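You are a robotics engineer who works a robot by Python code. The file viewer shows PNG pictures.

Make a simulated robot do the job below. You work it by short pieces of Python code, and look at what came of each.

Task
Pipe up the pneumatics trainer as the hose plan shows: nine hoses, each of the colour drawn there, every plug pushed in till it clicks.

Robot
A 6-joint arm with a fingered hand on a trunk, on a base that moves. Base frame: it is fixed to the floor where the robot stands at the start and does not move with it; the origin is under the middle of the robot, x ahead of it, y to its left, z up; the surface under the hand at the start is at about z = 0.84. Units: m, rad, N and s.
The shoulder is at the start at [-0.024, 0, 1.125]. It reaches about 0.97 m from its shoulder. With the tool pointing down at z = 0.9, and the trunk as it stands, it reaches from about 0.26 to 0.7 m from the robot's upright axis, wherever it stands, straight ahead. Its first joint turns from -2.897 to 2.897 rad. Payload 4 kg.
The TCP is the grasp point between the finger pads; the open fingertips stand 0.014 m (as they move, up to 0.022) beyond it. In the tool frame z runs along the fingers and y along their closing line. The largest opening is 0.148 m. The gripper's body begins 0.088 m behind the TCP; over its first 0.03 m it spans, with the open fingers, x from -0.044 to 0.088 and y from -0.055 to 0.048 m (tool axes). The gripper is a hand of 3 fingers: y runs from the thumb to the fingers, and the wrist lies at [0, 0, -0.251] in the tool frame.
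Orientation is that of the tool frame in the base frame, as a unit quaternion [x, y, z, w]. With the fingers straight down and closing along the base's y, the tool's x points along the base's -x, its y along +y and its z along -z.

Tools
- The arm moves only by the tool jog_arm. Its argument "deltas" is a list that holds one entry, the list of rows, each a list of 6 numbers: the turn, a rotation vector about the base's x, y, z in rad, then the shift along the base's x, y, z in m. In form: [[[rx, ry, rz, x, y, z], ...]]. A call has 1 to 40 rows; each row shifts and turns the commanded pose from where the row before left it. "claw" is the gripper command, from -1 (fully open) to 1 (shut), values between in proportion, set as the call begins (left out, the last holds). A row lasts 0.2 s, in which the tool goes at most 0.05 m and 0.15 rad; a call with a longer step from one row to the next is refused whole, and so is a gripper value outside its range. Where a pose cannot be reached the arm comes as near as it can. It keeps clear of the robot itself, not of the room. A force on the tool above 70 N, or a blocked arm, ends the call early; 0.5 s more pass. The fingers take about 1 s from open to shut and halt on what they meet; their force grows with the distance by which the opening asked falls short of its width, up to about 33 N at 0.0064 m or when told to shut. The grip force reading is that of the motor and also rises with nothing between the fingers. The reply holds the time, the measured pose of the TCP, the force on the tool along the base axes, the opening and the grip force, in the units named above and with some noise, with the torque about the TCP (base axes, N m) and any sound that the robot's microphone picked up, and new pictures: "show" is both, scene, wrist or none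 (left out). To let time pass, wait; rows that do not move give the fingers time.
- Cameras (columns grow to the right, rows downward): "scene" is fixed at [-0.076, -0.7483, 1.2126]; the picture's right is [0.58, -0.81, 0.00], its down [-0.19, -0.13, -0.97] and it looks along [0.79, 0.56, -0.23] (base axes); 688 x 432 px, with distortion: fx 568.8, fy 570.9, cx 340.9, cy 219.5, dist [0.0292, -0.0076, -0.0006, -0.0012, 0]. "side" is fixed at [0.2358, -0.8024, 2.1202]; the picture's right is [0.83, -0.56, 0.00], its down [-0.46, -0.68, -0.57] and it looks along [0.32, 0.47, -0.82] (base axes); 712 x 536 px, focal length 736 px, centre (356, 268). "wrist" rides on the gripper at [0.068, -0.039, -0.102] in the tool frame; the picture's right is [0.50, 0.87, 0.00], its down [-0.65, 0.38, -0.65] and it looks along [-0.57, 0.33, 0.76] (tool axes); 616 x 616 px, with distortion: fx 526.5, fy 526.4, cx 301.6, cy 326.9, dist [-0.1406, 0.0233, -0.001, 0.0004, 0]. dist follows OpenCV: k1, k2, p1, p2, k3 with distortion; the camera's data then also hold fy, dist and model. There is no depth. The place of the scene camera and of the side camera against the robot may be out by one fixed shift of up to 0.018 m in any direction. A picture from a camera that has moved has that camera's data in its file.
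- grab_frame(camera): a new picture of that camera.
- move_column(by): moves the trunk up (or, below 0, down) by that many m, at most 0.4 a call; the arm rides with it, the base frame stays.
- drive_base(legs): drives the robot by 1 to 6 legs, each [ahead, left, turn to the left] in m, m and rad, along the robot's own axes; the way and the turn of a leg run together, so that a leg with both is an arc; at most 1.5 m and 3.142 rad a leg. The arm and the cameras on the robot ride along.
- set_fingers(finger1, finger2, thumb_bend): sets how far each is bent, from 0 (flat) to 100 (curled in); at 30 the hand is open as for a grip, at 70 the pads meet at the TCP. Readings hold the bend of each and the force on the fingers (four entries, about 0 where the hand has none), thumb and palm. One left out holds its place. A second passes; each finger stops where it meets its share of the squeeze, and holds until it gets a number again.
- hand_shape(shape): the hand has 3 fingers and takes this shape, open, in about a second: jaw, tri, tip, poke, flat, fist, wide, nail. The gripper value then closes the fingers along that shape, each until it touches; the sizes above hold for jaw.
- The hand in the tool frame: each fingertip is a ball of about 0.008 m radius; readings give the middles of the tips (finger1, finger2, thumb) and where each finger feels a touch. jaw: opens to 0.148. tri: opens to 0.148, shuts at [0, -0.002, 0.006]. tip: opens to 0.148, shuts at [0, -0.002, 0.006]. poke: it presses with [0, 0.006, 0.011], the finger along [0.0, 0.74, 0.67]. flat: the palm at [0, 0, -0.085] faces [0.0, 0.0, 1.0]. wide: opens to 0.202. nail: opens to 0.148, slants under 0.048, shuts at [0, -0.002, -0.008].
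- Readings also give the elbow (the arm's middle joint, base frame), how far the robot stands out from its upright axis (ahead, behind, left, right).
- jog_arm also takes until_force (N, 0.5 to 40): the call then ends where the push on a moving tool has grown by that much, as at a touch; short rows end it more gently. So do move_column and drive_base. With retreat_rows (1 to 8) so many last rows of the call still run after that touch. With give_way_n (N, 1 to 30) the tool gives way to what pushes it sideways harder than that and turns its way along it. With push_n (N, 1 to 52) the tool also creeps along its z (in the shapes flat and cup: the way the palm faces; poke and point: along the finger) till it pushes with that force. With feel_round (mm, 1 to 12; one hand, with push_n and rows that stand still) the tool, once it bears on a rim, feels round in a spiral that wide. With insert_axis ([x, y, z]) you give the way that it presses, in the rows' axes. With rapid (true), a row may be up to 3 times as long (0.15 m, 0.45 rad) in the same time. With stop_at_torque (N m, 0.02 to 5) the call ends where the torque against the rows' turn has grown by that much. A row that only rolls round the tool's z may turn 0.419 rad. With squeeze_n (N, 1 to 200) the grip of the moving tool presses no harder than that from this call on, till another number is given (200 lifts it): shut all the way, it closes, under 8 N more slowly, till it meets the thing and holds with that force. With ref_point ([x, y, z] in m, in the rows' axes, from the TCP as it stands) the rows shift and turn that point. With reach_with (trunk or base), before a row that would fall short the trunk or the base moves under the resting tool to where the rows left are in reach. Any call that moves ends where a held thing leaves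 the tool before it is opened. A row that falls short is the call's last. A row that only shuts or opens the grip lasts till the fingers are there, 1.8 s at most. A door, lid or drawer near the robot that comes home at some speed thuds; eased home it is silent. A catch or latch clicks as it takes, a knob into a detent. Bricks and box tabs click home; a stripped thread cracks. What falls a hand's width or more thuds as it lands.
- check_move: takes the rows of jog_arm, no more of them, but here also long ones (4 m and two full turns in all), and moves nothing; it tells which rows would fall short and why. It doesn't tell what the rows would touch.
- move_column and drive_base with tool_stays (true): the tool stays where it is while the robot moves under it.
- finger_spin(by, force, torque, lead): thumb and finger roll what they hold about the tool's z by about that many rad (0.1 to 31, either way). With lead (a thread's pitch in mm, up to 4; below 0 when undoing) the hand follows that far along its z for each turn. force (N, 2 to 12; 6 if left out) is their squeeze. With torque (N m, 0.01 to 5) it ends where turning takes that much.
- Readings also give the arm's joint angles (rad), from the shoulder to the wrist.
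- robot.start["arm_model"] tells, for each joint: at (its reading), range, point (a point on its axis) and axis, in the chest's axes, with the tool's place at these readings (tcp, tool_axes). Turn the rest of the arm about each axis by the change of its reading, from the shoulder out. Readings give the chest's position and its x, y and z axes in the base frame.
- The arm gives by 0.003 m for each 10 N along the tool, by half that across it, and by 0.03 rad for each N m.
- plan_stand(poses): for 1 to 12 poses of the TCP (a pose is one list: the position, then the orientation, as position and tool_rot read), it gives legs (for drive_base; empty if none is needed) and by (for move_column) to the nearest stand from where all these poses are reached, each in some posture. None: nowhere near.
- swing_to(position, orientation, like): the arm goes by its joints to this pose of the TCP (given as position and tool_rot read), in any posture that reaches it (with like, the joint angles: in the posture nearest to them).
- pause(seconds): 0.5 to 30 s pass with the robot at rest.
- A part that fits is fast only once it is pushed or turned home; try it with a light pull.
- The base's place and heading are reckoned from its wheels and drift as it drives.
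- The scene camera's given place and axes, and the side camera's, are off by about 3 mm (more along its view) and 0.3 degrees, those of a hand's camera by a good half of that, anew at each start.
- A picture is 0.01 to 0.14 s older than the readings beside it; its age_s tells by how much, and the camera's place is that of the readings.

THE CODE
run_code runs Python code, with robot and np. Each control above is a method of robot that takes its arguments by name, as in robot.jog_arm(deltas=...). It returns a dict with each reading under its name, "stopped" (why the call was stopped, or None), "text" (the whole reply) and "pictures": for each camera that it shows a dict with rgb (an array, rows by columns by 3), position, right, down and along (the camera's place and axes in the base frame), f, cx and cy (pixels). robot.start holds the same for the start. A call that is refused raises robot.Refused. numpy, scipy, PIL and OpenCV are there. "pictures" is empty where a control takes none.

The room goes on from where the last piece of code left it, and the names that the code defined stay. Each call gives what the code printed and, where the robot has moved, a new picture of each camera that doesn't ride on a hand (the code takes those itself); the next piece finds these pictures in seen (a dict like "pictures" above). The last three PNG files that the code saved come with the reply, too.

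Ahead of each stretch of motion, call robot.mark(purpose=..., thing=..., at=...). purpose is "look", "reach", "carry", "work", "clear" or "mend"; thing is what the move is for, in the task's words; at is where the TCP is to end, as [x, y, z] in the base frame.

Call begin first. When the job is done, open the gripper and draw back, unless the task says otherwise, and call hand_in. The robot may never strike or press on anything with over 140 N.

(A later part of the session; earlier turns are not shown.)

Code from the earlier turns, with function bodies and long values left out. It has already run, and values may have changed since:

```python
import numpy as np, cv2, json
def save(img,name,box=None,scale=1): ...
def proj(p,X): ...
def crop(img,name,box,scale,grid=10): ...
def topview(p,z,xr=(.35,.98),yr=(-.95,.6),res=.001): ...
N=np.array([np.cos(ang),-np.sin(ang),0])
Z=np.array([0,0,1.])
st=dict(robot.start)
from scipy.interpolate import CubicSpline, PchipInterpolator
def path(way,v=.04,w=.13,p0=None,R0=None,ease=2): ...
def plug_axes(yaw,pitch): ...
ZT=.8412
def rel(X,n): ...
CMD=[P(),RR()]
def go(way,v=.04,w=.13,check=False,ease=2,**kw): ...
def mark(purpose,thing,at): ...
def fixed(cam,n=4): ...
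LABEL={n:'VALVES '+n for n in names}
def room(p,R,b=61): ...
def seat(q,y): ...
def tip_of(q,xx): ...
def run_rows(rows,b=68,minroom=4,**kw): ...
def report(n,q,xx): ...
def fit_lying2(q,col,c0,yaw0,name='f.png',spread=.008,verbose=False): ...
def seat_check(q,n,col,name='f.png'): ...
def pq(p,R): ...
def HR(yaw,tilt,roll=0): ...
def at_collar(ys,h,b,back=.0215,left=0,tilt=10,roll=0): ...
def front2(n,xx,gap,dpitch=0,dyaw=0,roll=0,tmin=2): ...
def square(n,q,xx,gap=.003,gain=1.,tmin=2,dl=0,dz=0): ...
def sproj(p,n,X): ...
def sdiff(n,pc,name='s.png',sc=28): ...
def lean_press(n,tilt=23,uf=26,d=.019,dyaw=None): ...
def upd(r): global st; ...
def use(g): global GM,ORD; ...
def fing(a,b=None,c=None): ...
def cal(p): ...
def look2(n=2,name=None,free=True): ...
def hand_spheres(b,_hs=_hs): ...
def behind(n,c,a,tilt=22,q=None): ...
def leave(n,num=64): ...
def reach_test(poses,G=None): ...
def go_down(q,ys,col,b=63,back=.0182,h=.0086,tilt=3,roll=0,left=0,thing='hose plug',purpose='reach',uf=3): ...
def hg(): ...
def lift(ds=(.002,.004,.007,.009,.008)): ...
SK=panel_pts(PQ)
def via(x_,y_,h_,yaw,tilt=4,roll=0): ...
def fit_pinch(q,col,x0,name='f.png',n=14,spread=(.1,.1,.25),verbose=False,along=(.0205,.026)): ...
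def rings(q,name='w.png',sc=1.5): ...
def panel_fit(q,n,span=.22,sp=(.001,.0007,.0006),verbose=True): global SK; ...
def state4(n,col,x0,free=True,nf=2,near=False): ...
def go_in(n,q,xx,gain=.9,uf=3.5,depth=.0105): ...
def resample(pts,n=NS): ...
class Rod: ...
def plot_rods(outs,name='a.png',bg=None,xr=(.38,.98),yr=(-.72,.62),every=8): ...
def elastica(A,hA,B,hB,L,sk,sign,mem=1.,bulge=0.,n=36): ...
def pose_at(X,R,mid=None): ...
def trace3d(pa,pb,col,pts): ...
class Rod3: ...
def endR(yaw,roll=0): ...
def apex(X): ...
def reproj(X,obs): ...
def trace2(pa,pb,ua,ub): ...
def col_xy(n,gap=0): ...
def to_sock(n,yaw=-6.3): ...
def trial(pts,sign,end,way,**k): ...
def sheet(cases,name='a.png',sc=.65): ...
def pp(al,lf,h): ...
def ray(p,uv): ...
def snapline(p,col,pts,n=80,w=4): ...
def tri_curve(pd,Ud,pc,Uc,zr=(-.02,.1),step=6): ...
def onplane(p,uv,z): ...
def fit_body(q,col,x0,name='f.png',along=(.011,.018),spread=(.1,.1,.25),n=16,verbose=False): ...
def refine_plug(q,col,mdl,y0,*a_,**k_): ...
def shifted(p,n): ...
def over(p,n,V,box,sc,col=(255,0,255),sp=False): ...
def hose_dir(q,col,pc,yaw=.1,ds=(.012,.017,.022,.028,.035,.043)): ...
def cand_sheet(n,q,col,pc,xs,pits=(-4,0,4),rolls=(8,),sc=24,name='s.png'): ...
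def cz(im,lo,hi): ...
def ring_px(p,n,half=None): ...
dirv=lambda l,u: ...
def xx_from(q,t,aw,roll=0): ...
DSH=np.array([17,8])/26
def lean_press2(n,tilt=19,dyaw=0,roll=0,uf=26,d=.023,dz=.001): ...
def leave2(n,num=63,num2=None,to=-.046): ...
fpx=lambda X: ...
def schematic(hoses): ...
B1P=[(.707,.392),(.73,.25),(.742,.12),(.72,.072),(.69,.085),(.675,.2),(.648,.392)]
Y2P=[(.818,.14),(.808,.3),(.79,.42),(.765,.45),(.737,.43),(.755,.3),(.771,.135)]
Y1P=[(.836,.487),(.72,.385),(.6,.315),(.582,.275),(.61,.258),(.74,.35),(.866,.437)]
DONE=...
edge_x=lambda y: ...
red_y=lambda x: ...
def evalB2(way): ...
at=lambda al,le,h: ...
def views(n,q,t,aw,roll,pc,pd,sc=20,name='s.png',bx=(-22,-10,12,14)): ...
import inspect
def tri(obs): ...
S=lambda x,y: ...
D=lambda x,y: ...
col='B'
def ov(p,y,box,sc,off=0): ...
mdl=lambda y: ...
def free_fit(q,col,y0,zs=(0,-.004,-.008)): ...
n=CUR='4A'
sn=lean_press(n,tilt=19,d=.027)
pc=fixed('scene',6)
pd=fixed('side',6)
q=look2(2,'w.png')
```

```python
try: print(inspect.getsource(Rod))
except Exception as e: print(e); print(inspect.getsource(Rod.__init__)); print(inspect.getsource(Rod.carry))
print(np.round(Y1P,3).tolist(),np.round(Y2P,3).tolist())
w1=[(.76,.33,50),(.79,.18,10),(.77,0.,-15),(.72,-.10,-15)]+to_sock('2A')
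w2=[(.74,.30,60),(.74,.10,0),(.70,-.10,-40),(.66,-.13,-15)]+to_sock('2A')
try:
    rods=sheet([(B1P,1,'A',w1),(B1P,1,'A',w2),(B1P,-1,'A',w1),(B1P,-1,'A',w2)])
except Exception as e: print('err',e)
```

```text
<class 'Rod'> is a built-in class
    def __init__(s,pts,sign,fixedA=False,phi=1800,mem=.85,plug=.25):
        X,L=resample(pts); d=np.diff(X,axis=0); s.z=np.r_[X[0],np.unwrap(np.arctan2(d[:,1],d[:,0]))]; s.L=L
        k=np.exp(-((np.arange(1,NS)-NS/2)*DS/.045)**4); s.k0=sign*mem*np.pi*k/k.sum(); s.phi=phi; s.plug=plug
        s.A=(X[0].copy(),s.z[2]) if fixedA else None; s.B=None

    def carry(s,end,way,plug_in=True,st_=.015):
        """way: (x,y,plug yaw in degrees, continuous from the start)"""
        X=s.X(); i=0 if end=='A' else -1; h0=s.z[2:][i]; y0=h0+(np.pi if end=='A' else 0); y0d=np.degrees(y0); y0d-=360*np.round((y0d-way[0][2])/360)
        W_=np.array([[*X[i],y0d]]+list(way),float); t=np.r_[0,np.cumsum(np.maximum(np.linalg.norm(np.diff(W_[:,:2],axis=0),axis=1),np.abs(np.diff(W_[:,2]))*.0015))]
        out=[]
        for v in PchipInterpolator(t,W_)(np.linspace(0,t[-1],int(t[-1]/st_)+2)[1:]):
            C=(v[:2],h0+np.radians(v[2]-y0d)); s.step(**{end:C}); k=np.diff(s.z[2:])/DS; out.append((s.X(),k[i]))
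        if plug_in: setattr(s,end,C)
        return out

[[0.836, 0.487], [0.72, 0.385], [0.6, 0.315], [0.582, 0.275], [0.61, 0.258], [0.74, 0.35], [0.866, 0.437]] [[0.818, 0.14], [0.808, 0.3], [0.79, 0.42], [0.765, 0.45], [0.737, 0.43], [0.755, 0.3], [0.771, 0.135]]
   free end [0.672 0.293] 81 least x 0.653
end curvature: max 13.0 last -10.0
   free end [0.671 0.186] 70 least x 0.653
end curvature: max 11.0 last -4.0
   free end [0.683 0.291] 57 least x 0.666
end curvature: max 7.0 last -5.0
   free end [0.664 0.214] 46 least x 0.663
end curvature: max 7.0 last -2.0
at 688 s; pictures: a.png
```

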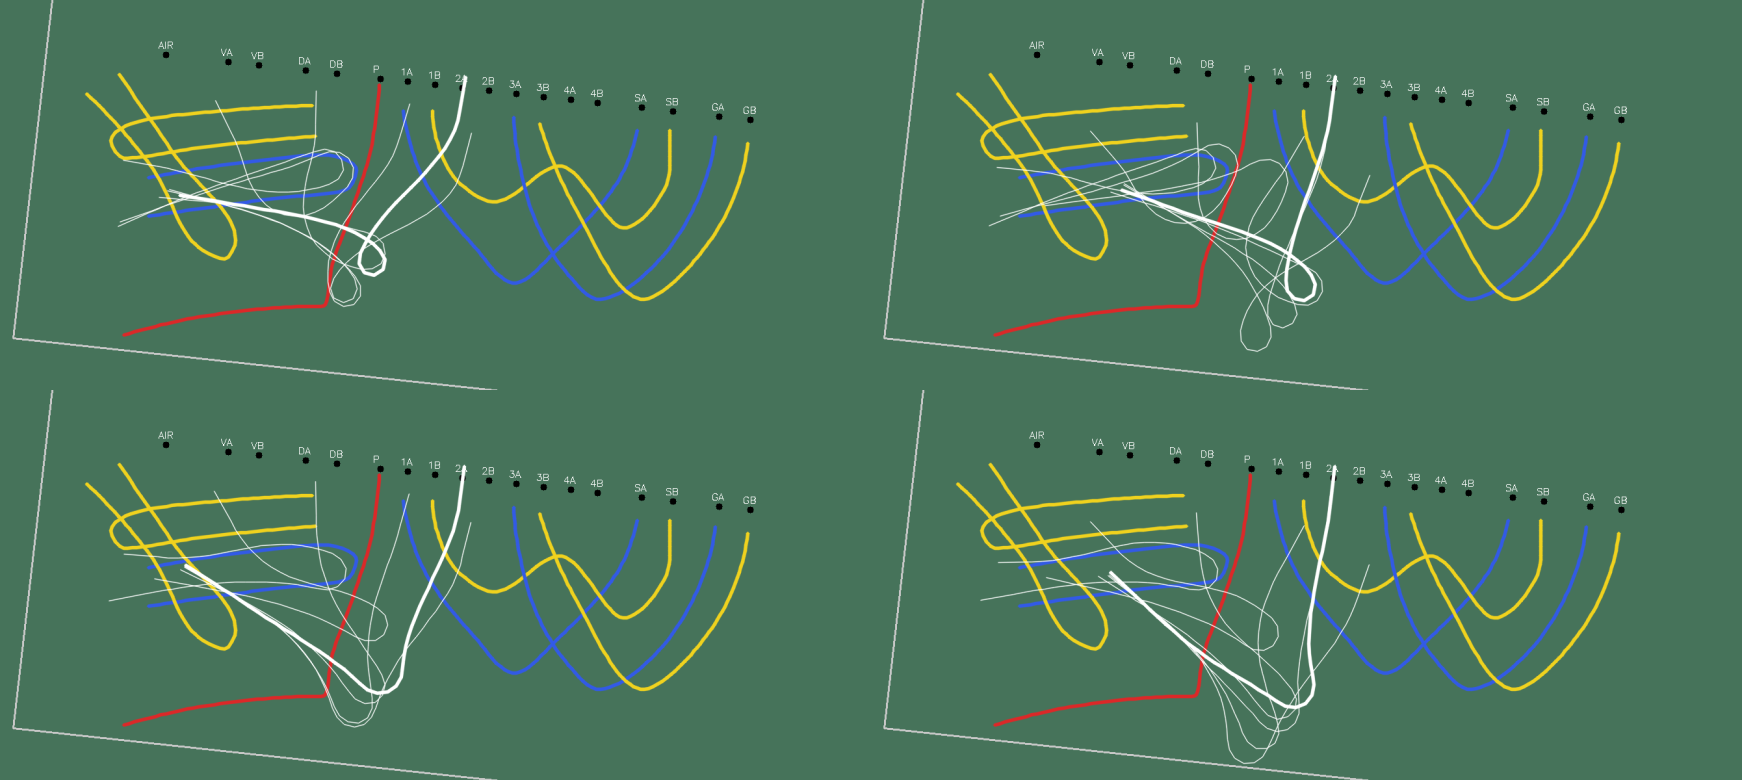

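```python
DONEL=['P','1A','SA','1B','SB','3A','GA','3B','GB','4A']
u=proj(pc,np.array([.705,.41,ZT+.008]))[0].astype(int); save(crop(pc['rgb'],None,(u[0]-40,u[1]-25,u[0]+50,u[1]+30),12,0),'s.png')
col='B'; c0=np.array([.705,.41,ZT+.008]); yaw0=np.radians(97)
g,Rg=at_collar(np.r_[c0,yaw0,0,0],.040,63,back=.016,tilt=3); mark('reach','blue hose plug',g)
way=[(CMD[0]-N*.012+Z*.028,CMD[1]),(np.array([.73,-.17,.97]),HR(8,12)),(np.array([.70,.15,.97]),HR(60,5)),(g+Z*.03-np.array([0,.035,0]),HR(92,3)),(g,Rg)]
r=run_rows(path(way,.045,.13,p0=CMD[0],R0=CMD[1]),b=63)
q=look2(3,'w.png'); y=fit_lying2(q,col,c0,yaw0)
pc=fixed('scene',6); pd=fixed('side',6)
```

```text
18 rows, least room 31.2 every row is in reach
stopped: None | clock: 691.7 | wrist_force: [-0.9, 1.3, 0.1] | bend: [63.0, 63.0, 100.0] | finger forces: [0.0, 0.0, 0.0, 0.0, 0.1, 0.0] | fingertips: [[0.0175, 0.0112, 0.0059], [-0.018, 0.01, 0.0054], [0.0005, 0.0286, -0.0389]] | joint angles: [-0.56, 0.794, 0.0, 1.347, -0.037, 0.869, -1.11]
  >> ["joints allow a turn about the tool's z of: [4.014, -1.745]"]
plug [0.7039 0.4066 0.8501] height 8.9 yaw,pitch,roll [97.5 -6.4 -0.8] fit 0.07 34 cost 216
at 692 s; pictures: scene, side, s.png, w.png, f.png
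```

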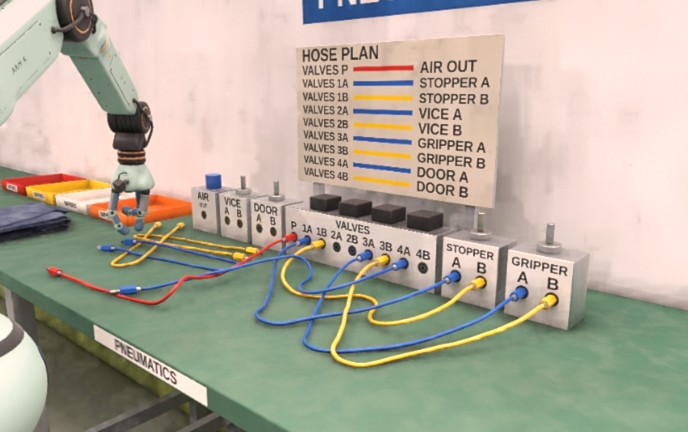

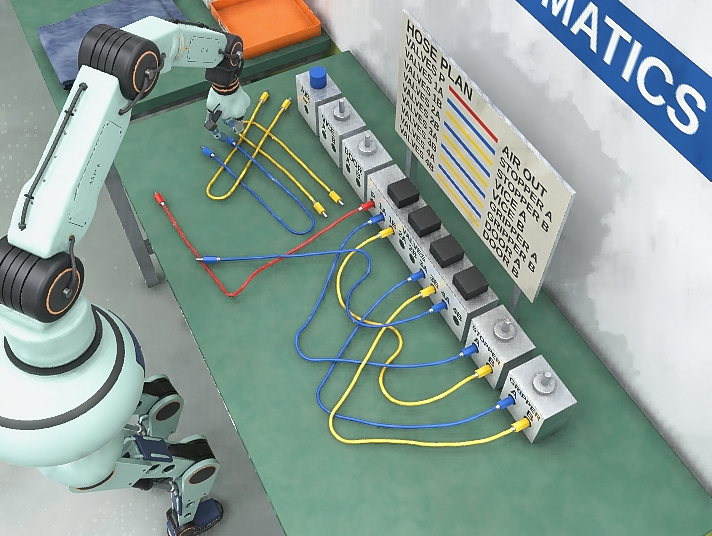

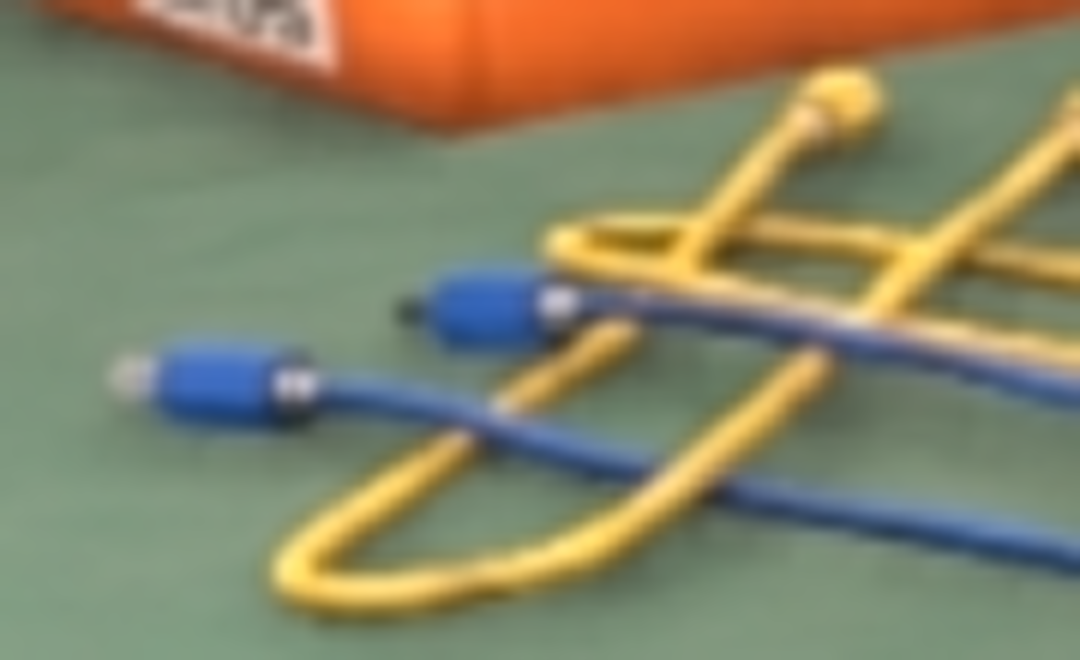

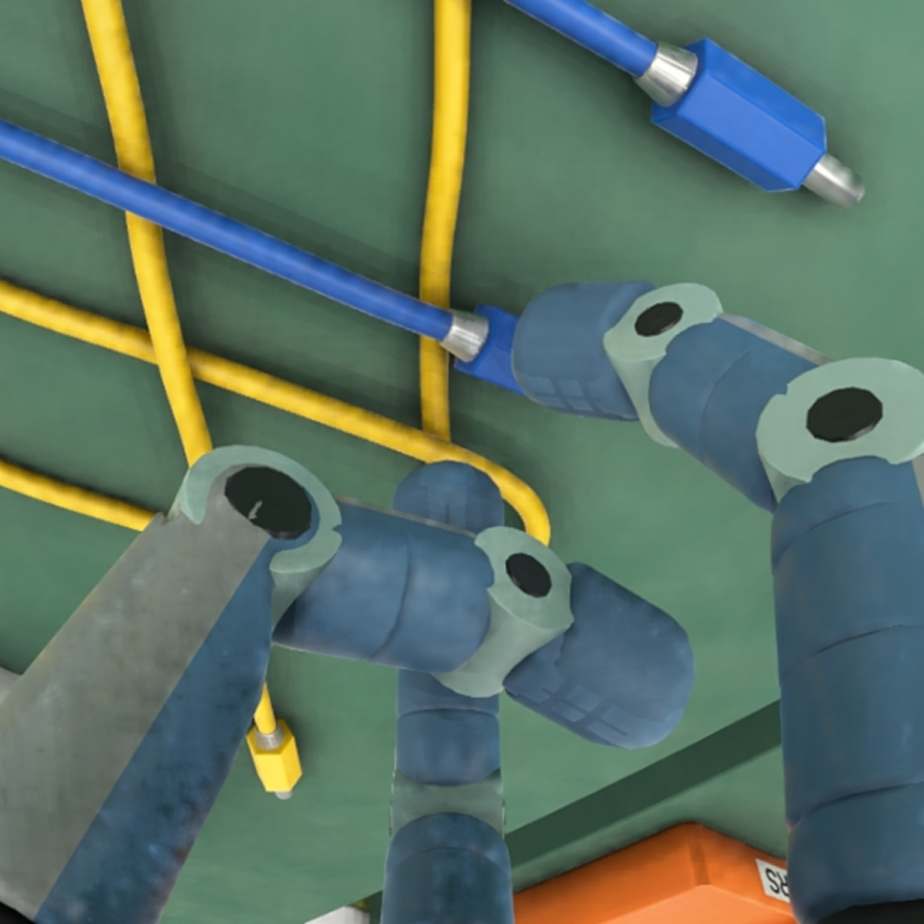

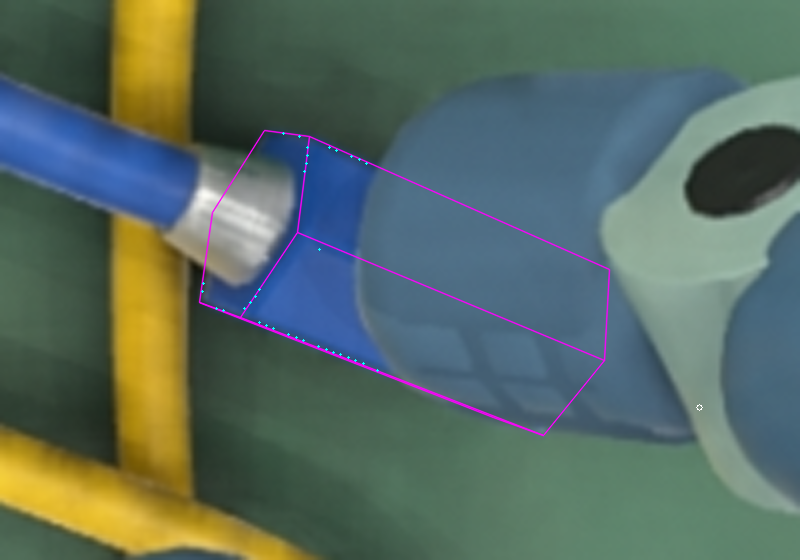

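```python
ys=seat(q,y); a_,b_,_=plug_axes(ys[3],0); print(np.degrees(ys[3:]))
for uv,h in (((452,50),.003),((440,220),.003),((434,285),.003),((435,400),.003),((440,452),.008),((300,397),.006),((520,500),.007),((145,230),.003),((430,320),.0115),((145,200),.0105)):
    X=onplane(q,np.array(uv)/1.5,ZT+h); print(uv,X.round(4),((X-ys[:3])@np.array([a_,b_]).T*1e3).round(1))
yb=fit_lying2(q,'B',np.array([.645,.405,ZT+.008]),yaw0); yb=seat(q,yb)
save(topview(pd,ZT+.006,xr=(.42,.95),yr=(-.35,.6),res=.0007),'t.png')
```

```text
seated [0.704  0.4067 0.8497] axis height 8.5
[97.4573 -6.4449 -0.7803]
(452, 50) [0.6667 0.3587 0.8442] [-42.7  43.2]
(440, 220) [0.6923 0.3752 0.8442] [-29.7  15.8]
(434, 285) [0.7039 0.3823 0.8442] [-24.2   3.3]
(435, 400) [0.7263 0.399  0.8442] [-10.5 -21.1]
(440, 452) [0.7344 0.4062 0.8492] [ -4.5 -30. ]
(300, 397) [0.7406 0.3736 0.8472] [-37.6 -32. ]
(520, 500) [0.7359 0.4313 0.8482] [ 20.2 -34.8]
(145, 230) [0.7259 0.3304 0.8442] [-78.5 -11.7]
(430, 320) [0.7069 0.3833 0.8527] [-23.6   0.2]
(145, 200) [0.7164 0.3284 0.8517] [-79.3  -2.1]
plug [0.6444 0.4037 0.8496] height 8.4 yaw,pitch,roll [99.7 -2.9 -1.7] fit 0.09 147 cost 1102
   seated [0.6444 0.404  0.8489] axis height 7.7
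at 692 s; pictures: f.png, t.png
```

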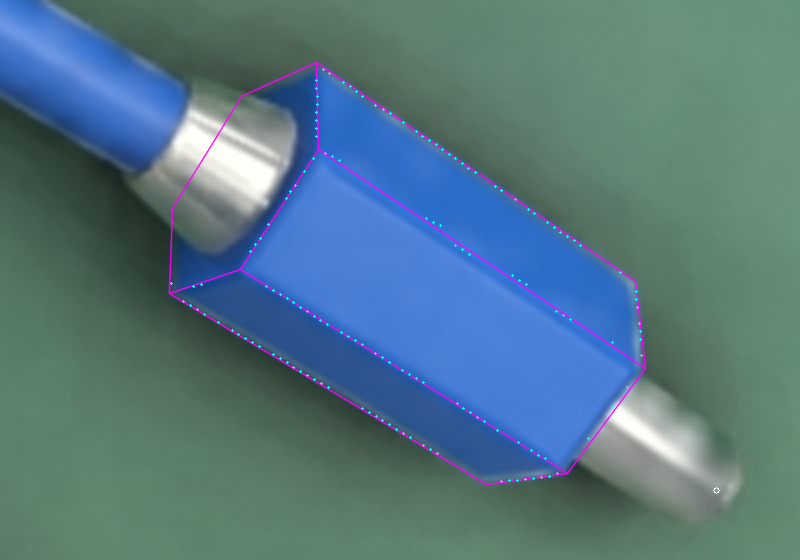

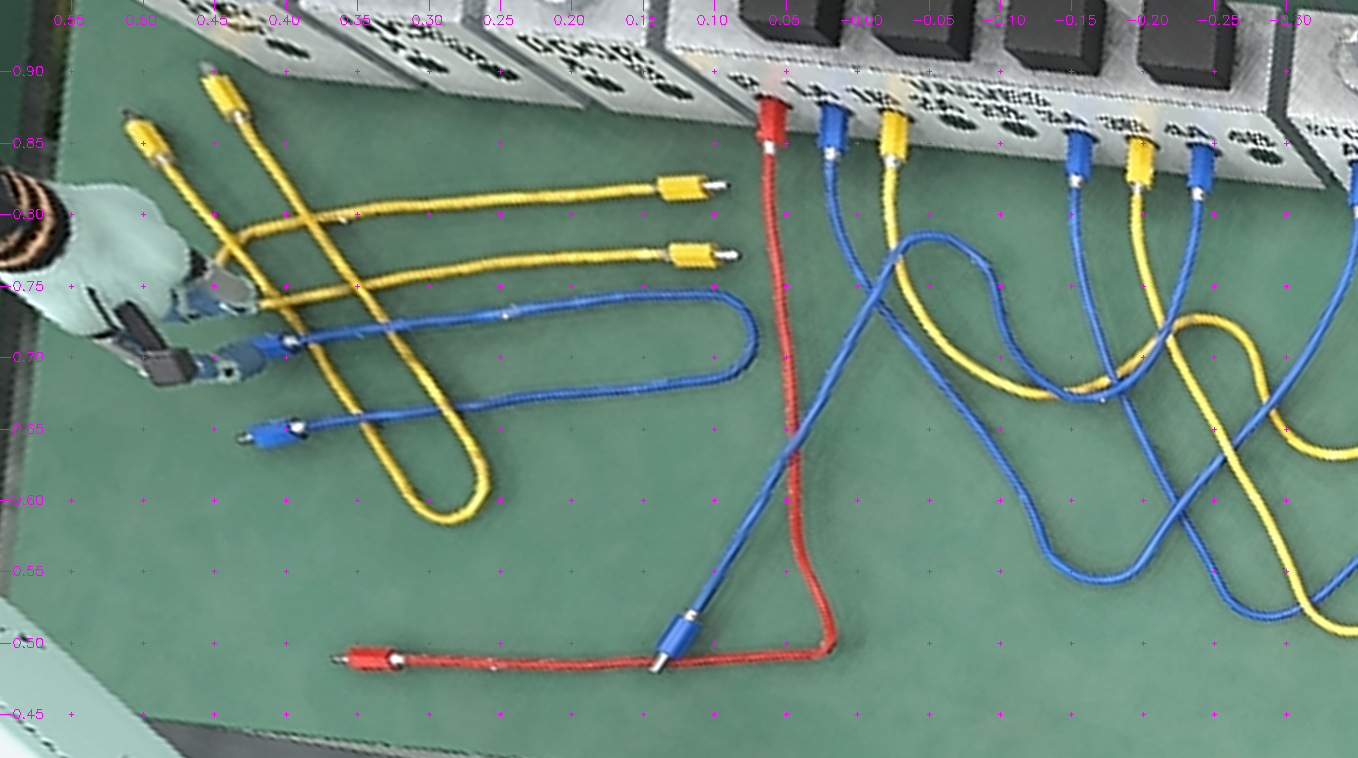

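```python
q,y2,r_=go_down(q,ys,col,b=63,back=.023,h=.0120,tilt=3,roll=10,thing='blue hose plug')
```

```text
stopped: None | clock: 693.6 | wrist_force: [-0.6, 0.3, 1.4] | finger forces: [0.0, 0.0, 0.1, 0.1, 0.0, 0.0] | bend: [63.0, 63.0, 100.0]
  >> ["joints allow a turn about the tool's z of: [4.189, -1.745]"]
   refit [703.3 408.4 849.7] free z off 3.4 [96.2 -9.3  2.7] fit 0.07 111
   tips (along,left,height) [[-24.0, 15.3, 15.5], [-24.3, -20.0, 9.0]]
at 694 s; pictures: scene, side, w.png, f.png
```

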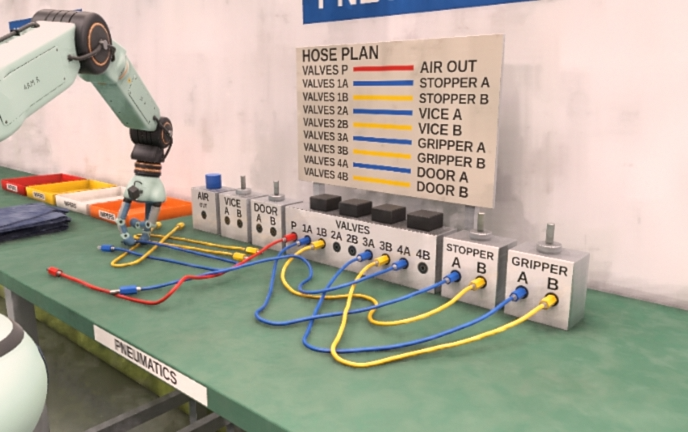

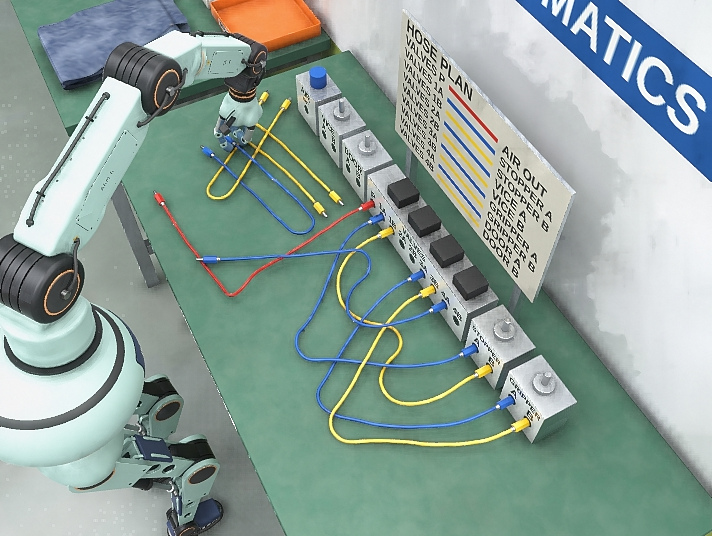

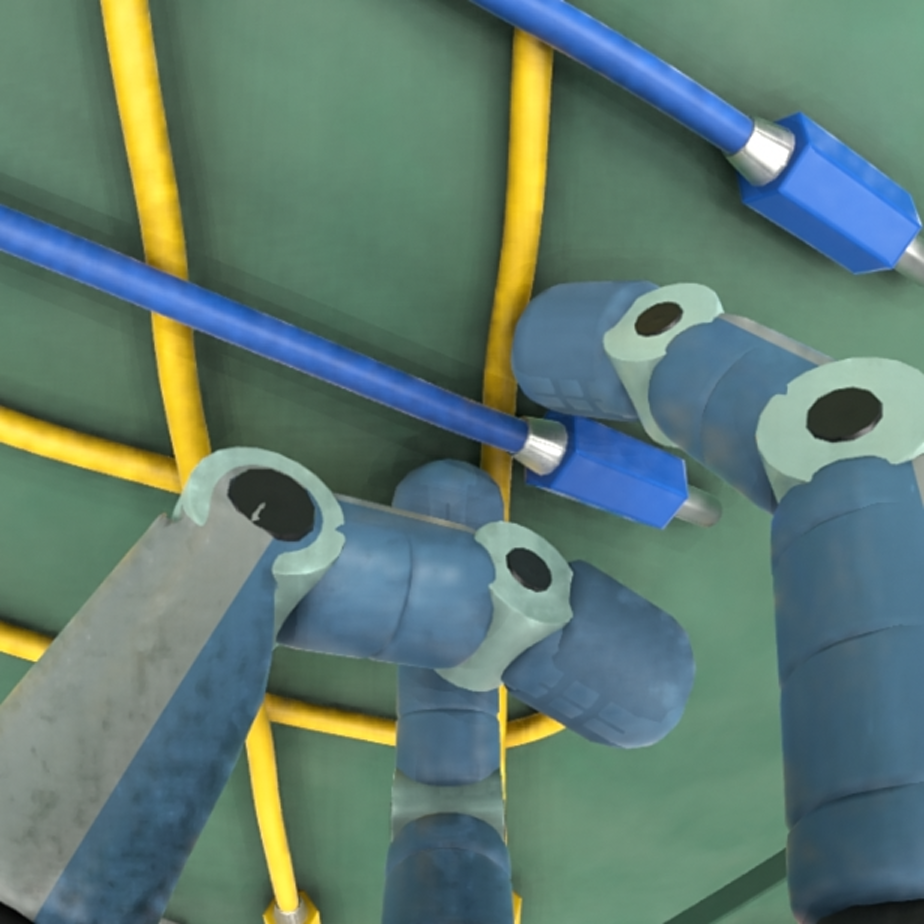

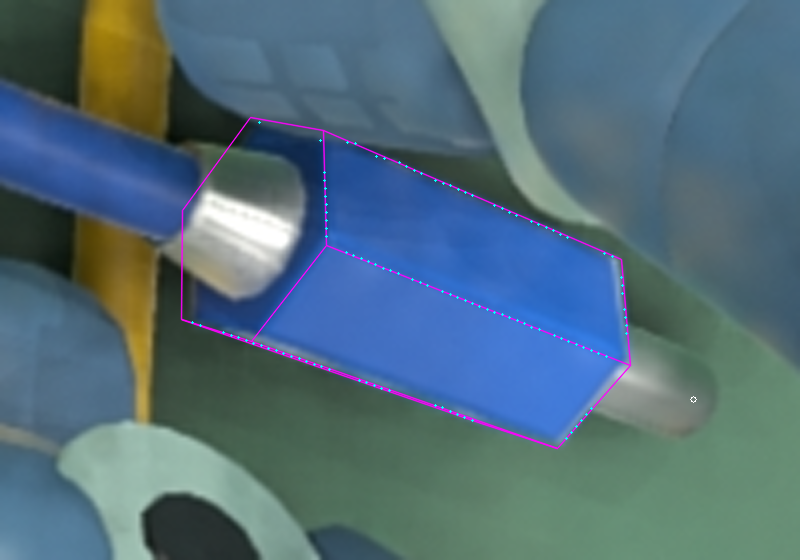

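```python
fing(72); print(st['fingertips'],hg())
mark('carry','blue plug to VALVES 2A',SK['2A']-N*.06)
lift((.001,.002,.004,.007,.009,.008))
q=look2(2,'w.png'); x0=xx_from(q,q['T']+q['Rt']@np.array(st['fingertips'])[:2].mean(0)+plug_axes(ys[3],-.1)[0]*.058,plug_axes(ys[3],-.1)[0],-.17)
xx=fit_pinch(q,col,x0,along=(.024,.032))
```

```text
[[0.0102, 0.0039, 0.0056], [-0.0086, 0.003, 0.0045], [0.0, 0.0272, -0.0392]] 9.4
stopped: None | clock: 696.3 | position: [0.7078, 0.3743, 0.8888] | wrist_force: [0.2, 0.4, -1.3] | bend: [69.0, 69.0, 100.0] | finger forces: [0.0, 0.0, 0.0, 0.1, 0.0, 0.0] | fingertips: [[0.0092, 0.004, 0.0049], [-0.0086, 0.003, 0.0045], [0.0001, 0.0293, -0.0391]]
  >> ["joints allow a turn about the tool's z of: [4.189, -1.745]"]
half gap 8.9
   pinch fit: along,left,up [27.7 -0.2 -0.1] yaw,pitch,roll [ 0.5 10.5 -8.7] fit 0.05 50 cost 762 sd [0.5 0.6 0.8 0.4 0.5 0.4]
at 696 s; pictures: scene, side, w.png, f.png
```

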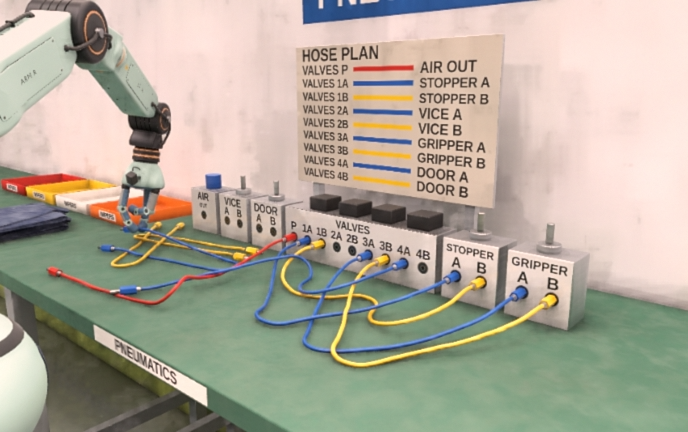

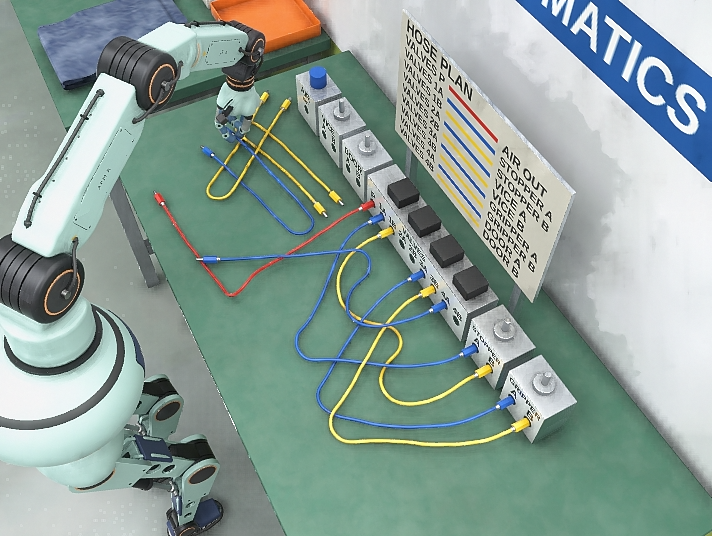

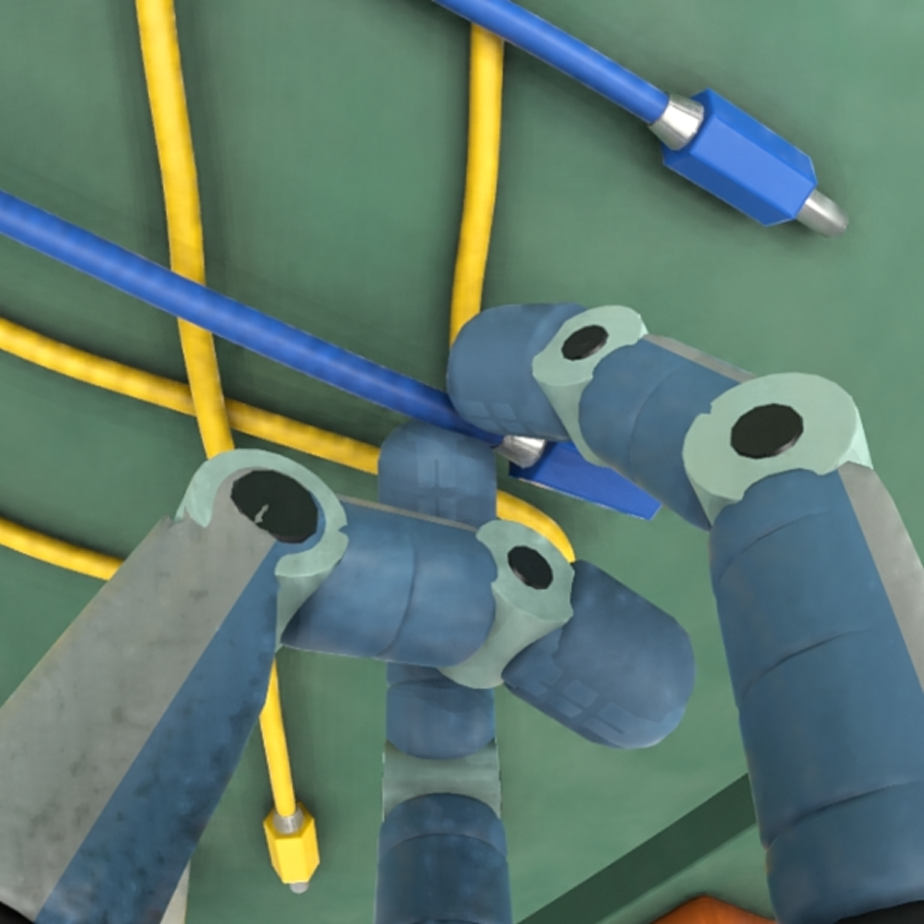

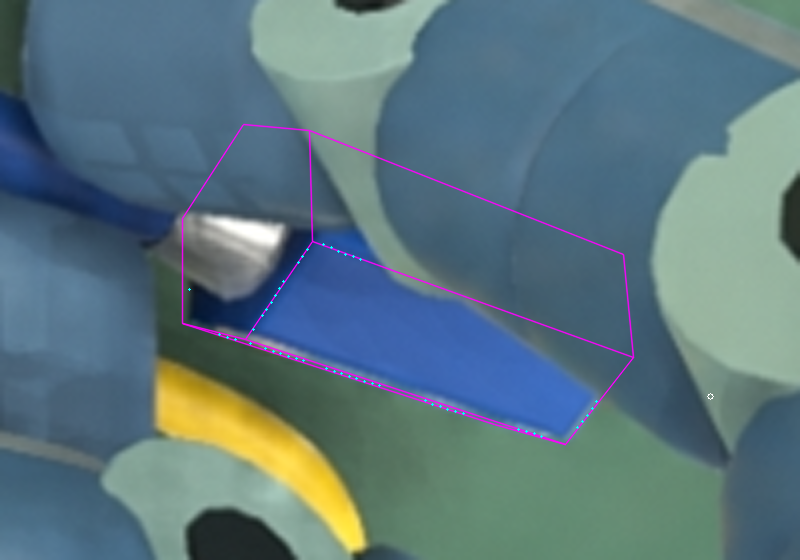

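```python
pc=fixed('scene',6); pd=fixed('side',6)
X0=np.array([.75,-.07,ZT+.025]); u=proj(pc,X0)[0].astype(int); v=proj(pd,X0)[0].astype(int); print(u,v)
a1=crop(pc['rgb'],None,(u[0]-50,u[1]-30,u[0]+50,u[1]+40),10,0); b1=crop(pd['rgb'],None,(v[0]-50,v[1]-30,v[0]+50,v[1]+60),10,0)
save(np.vstack([a1,b1]),'s.png')
```

```text
[298 265] [357 262]
at 696 s; pictures: s.png
```

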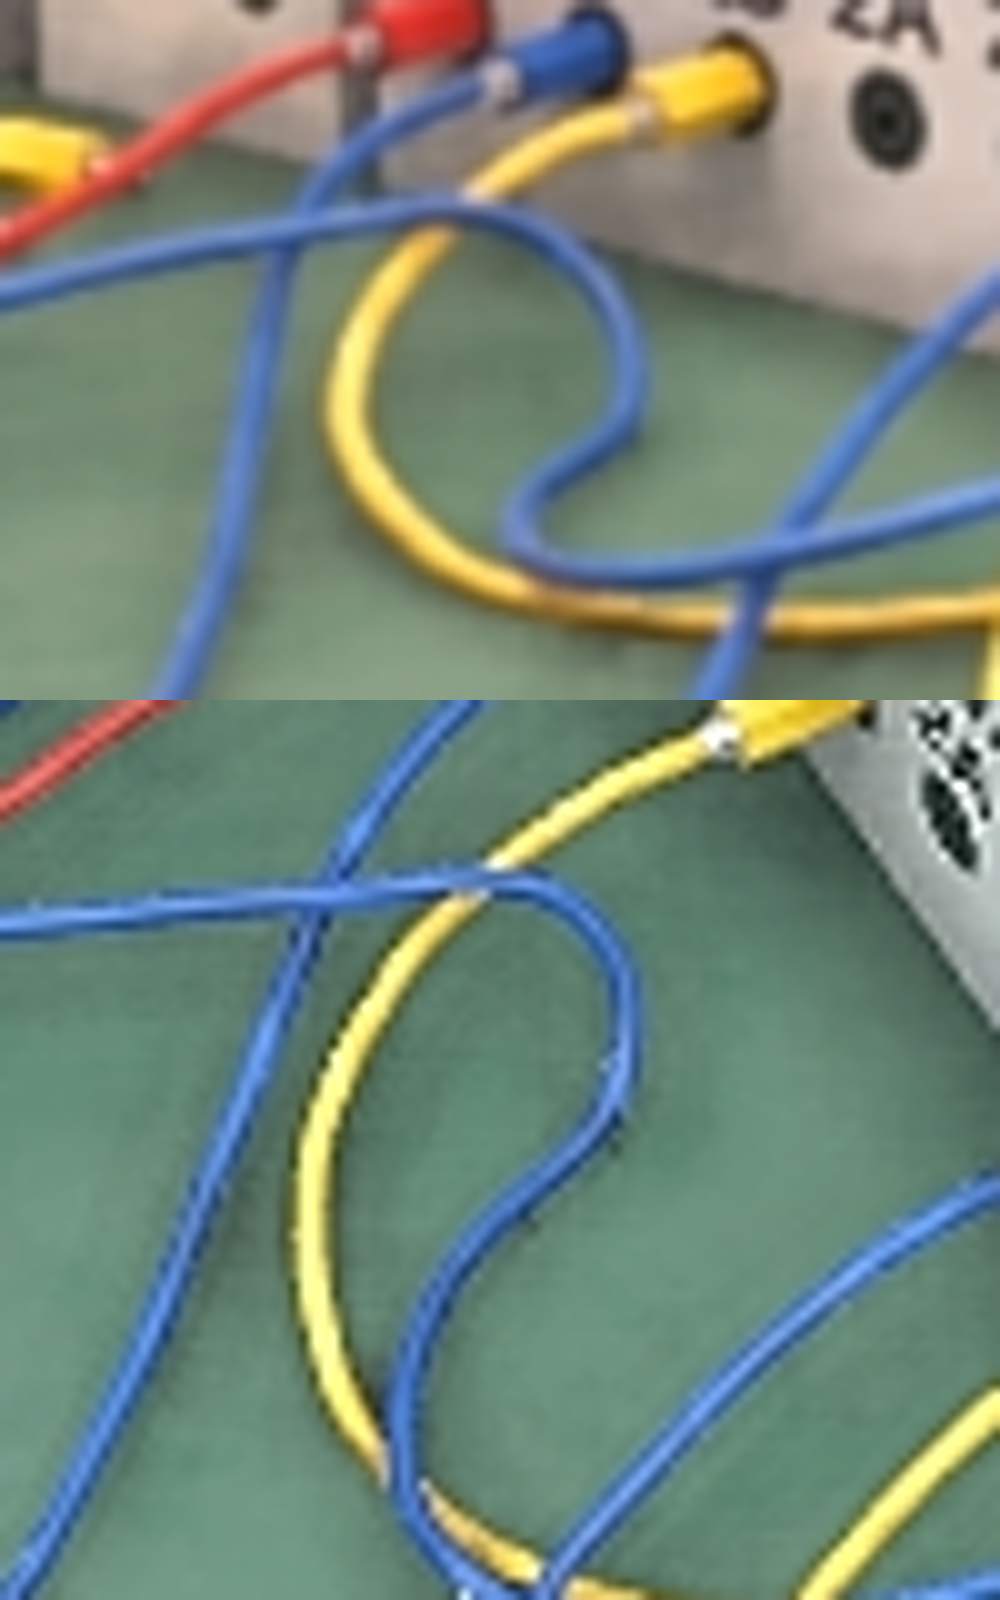

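```python
def curve3(ptsS,ptsD):
    """scene points against a side-camera polyline"""
    ptsD=np.array(ptsD,float); s=np.r_[0,np.cumsum(np.linalg.norm(np.diff(ptsD,axis=0),axis=1))]; C=PchipInterpolator(s,ptsD)(np.linspace(0,s[-1],300)); out=[]
    for uv in ptsS:
        d=ray(pc,np.array(uv,float)); hs=np.linspace(0,.08,161); X=pc['position']+np.outer((ZT+hs-pc['position'][2])/d[2],d); U=proj(pd,X)
        e=np.linalg.norm(U[:,None]-C[None],axis=2).min(1); loc=[i for i in range(1,160) if e[i]<=e[i-1] and e[i]<=e[i+1] and e[i]<1]
        print([ (X[i,:2].round(3).tolist(),round(hs[i]*1e3)) for i in loc])
S=lambda x,y: np.array([u[0]-50+x/10-.5,u[1]-30+y/10-.5]); D=lambda x,y: np.array([v[0]-50+x/10-.5,v[1]-30+(y-700)/10-.5])-DSH
curve3([S(*p_) for p_ in ((100,272),(300,225),(450,208),(560,250),(620,330),(625,420),(560,470),(520,530),(620,570))],[D(*p_) for p_ in ((0,925),(320,898),(490,880),(570,900),(625,980),(625,1080),(580,1160),(480,1250),(410,1370),(405,1480),(460,1580))])
print(SK['2A'],SK['2B'])
```

```text
[([0.698, -0.011], 36)]
[([0.731, -0.033], 40)]
[([0.76, -0.047], 39)]
[([0.777, -0.061], 28)]
[([0.77, -0.082], 18), ([0.728, -0.115], 35), ([0.653, -0.174], 66)]
[([0.759, -0.091], 4), ([0.657, -0.172], 48)]
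[([0.728, -0.1], 5), ([0.672, -0.146], 30)]
[([0.687, -0.123], 10)]
[([0.667, -0.163], 16)]
[ 0.8452 -0.0904  0.8849] [ 0.8406 -0.1321  0.8849]
at 696 s; pictures: none, as the robot has not moved
```

```python
n=CUR='2A'; pe,Re=front2(n,xx,.018); mark('carry','blue plug to '+LABEL[n],pe)
way=[via(.722,.366,.085,85,3,5),via(.765,.30,.11,48,4),via(.785,.17,.115,10,5),via(.77,.0,.11,-14,6),via(.728,-.10,.085,-15,7),via(.735,-.088,.06,-7,8),(pe,Re)]
r=run_rows(path(way,.026,.10,p0=CMD[0],R0=CMD[1]),b=69)
q=look2(2,'w.png'); panel_fit(q,n); x1=fit_pinch(q,col,xx,along=(.023,.031))
if x1 is not None: report(n,q,x1)
```

```text
32 rows, least room 52.3 every row is in reach
stopped: None | clock: 703.2 | wrist_force: [-0.1, 0.7, 0.1] | bend: [69.0, 69.0, 100.0] | finger forces: [0.0, 0.0, 0.1, 0.0, 0.0, 0.1] | fingertips: [[0.0089, 0.0036, 0.0048], [-0.0087, 0.003, 0.0056], [0.0001, 0.0293, -0.0391]] | joint angles: [0.239, 0.639, 0.0, 1.646, 0.094, 0.553, -0.197]
  >> ["joints allow a turn about the tool's z of: [3.142, -2.793]"]
   ring arcs {'1B': 16, '3A': 21} shift [-1.9  0.1  0.2]
   pinch fit: along,left,up [28.7 -0.3 -0.8] yaw,pitch,roll [ 9.5  8.  12.9] fit 0.08 78 cost 810 sd [0.5 0.4 0.6 0.3 0.4 0.4]
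tip rel 2A [-17.2  -6.8   0.4] meets face at [-9.6  1. ] dir left,up deg [-9.2  2.2] room 51.5
   grip along,below 28.7 0.9
at 703 s; pictures: scene, side, w.png, f.png
```

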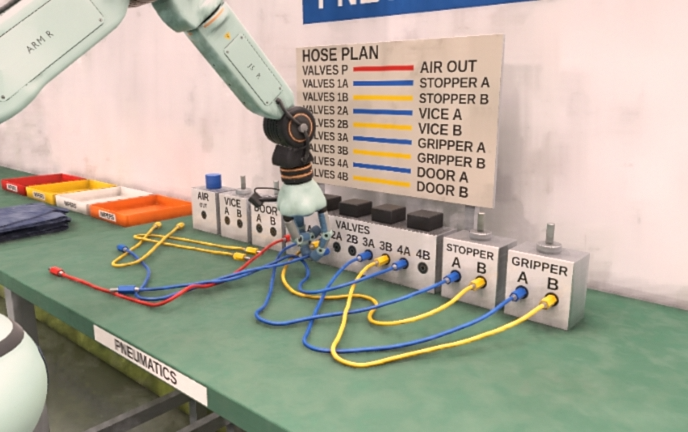

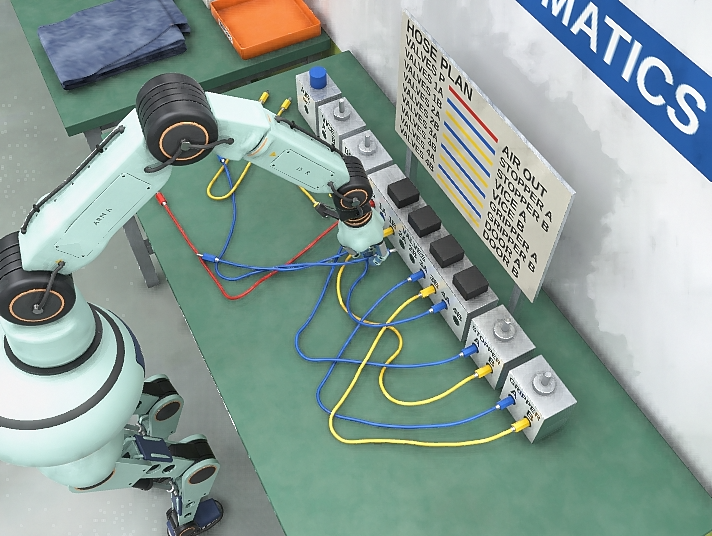

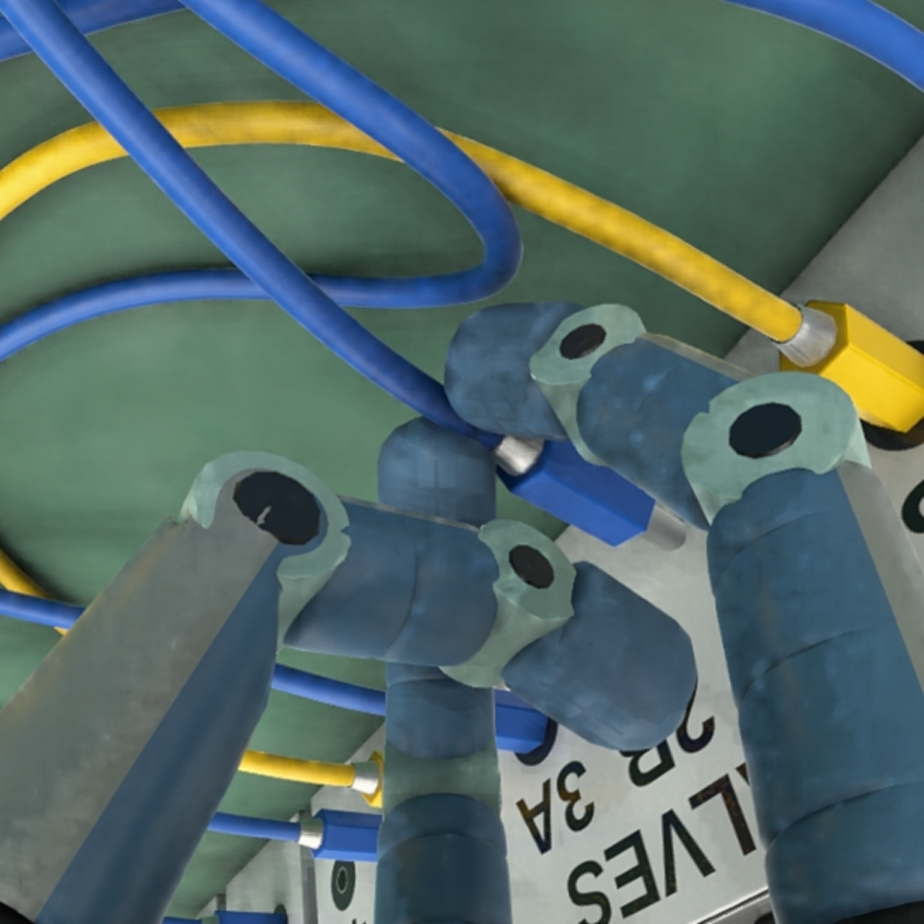

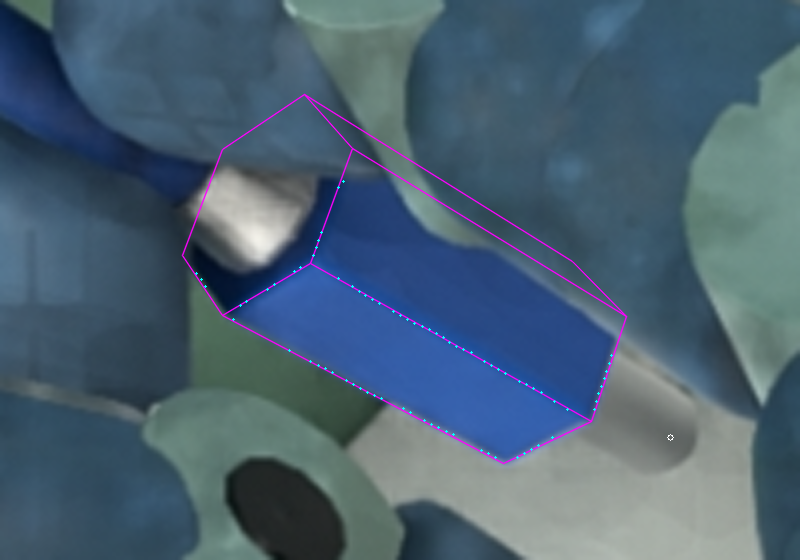

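```python
def line_up(n,col,q,xx,along=(.023,.031),gain=.85,tol=.0028,auto=True,tmin=2):
    p1,R1=square(n,q,xx,gap=.004,gain=gain,tmin=tmin); print('   room',room(p1,R1,69)); mark('carry','plug to '+LABEL[n],p1)
    go([(p1,R1)],.008,.06)
    q=look2(2,'w.png'); panel_fit(q,n); x1=fit_pinch(q,col,xx,along=along,n=5,spread=(.05,.05,.1)); report(n,q,x1); t=rel(tip_of(q,x1)[0],n)
    if not auto or np.hypot(t[1],t[2])>tol: return q,x1,None
    dep=go_in(n,q,x1)
    q=look2(2,'w.png',free=False); x2=fit_pinch(q,col,x1,along=along,n=5,spread=(.05,.05,.1))
    if x2 is not None: report(n,q,x2)
    return q,x2,dep
q,xx,dep=line_up(n,col,q,x1)
```

```text
room (np.float64(38.5), 24)
   ring arcs {'1B': 20, '2A': 27, '3B': 34, '4A': 34} shift [-2.9  0.   0.2]
   pinch fit: along,left,up [28.9 -0.7 -0.7] yaw,pitch,roll [11.2  8.3 12.8] fit 0.08 81 cost 830 sd [0.5 0.4 0.6 0.2 0.3 0.5]
tip rel 2A [-4.6 -1.3  0.1] meets face at [-1.6  0.1] dir left,up deg [-3.2 -0.1] room 39.1
   grip along,below 28.9 1.0
stopped: stopped in row 8: the force on the tool changed by as much as was asked; the commanded pose now lies on the row's line, as far along as the tool got | clock: 707.1 | wrist_force: [-1.6, 0.7, -0.1] | bend: [70.0, 70.0, 100.0] | finger forces: [0.0, 0.0, 0.0, 0.0, 0.1, 0.0] | fingertips: [[0.0088, 0.0009, 0.0041], [-0.009, 0.0007, 0.0051], [-0.0002, 0.028, -0.0387]]
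  >> ["joints allow a turn about the tool's z of: [3.316, -2.618]", "stopped in row 8: the force on the tool changed by as much as was asked; the commanded pose now lies on the row's line, as far along as the tool got"]
   tips rel [-51.9   2.    1.6] thumb [-31.6   4.4  48.5] F(N,L,Z) [-1.7  0.5 -0.1]
   depth by travel 7.4
   pinch fit: along,left,up [28.6  0.2 -1. ] yaw,pitch,roll [ 9.3  7.8 14.6] fit 0.08 81 cost 916 sd [0.5 0.4 0.6 0.3 0.4 0.5]
tip rel 2A [6.5 1.3 1.1] meets face at [1.5 1. ] dir left,up deg [-1.4  0.6] room 25.8
   grip along,below 28.6 1.0
at 707 s; pictures: scene, side, w.png, f.png
```

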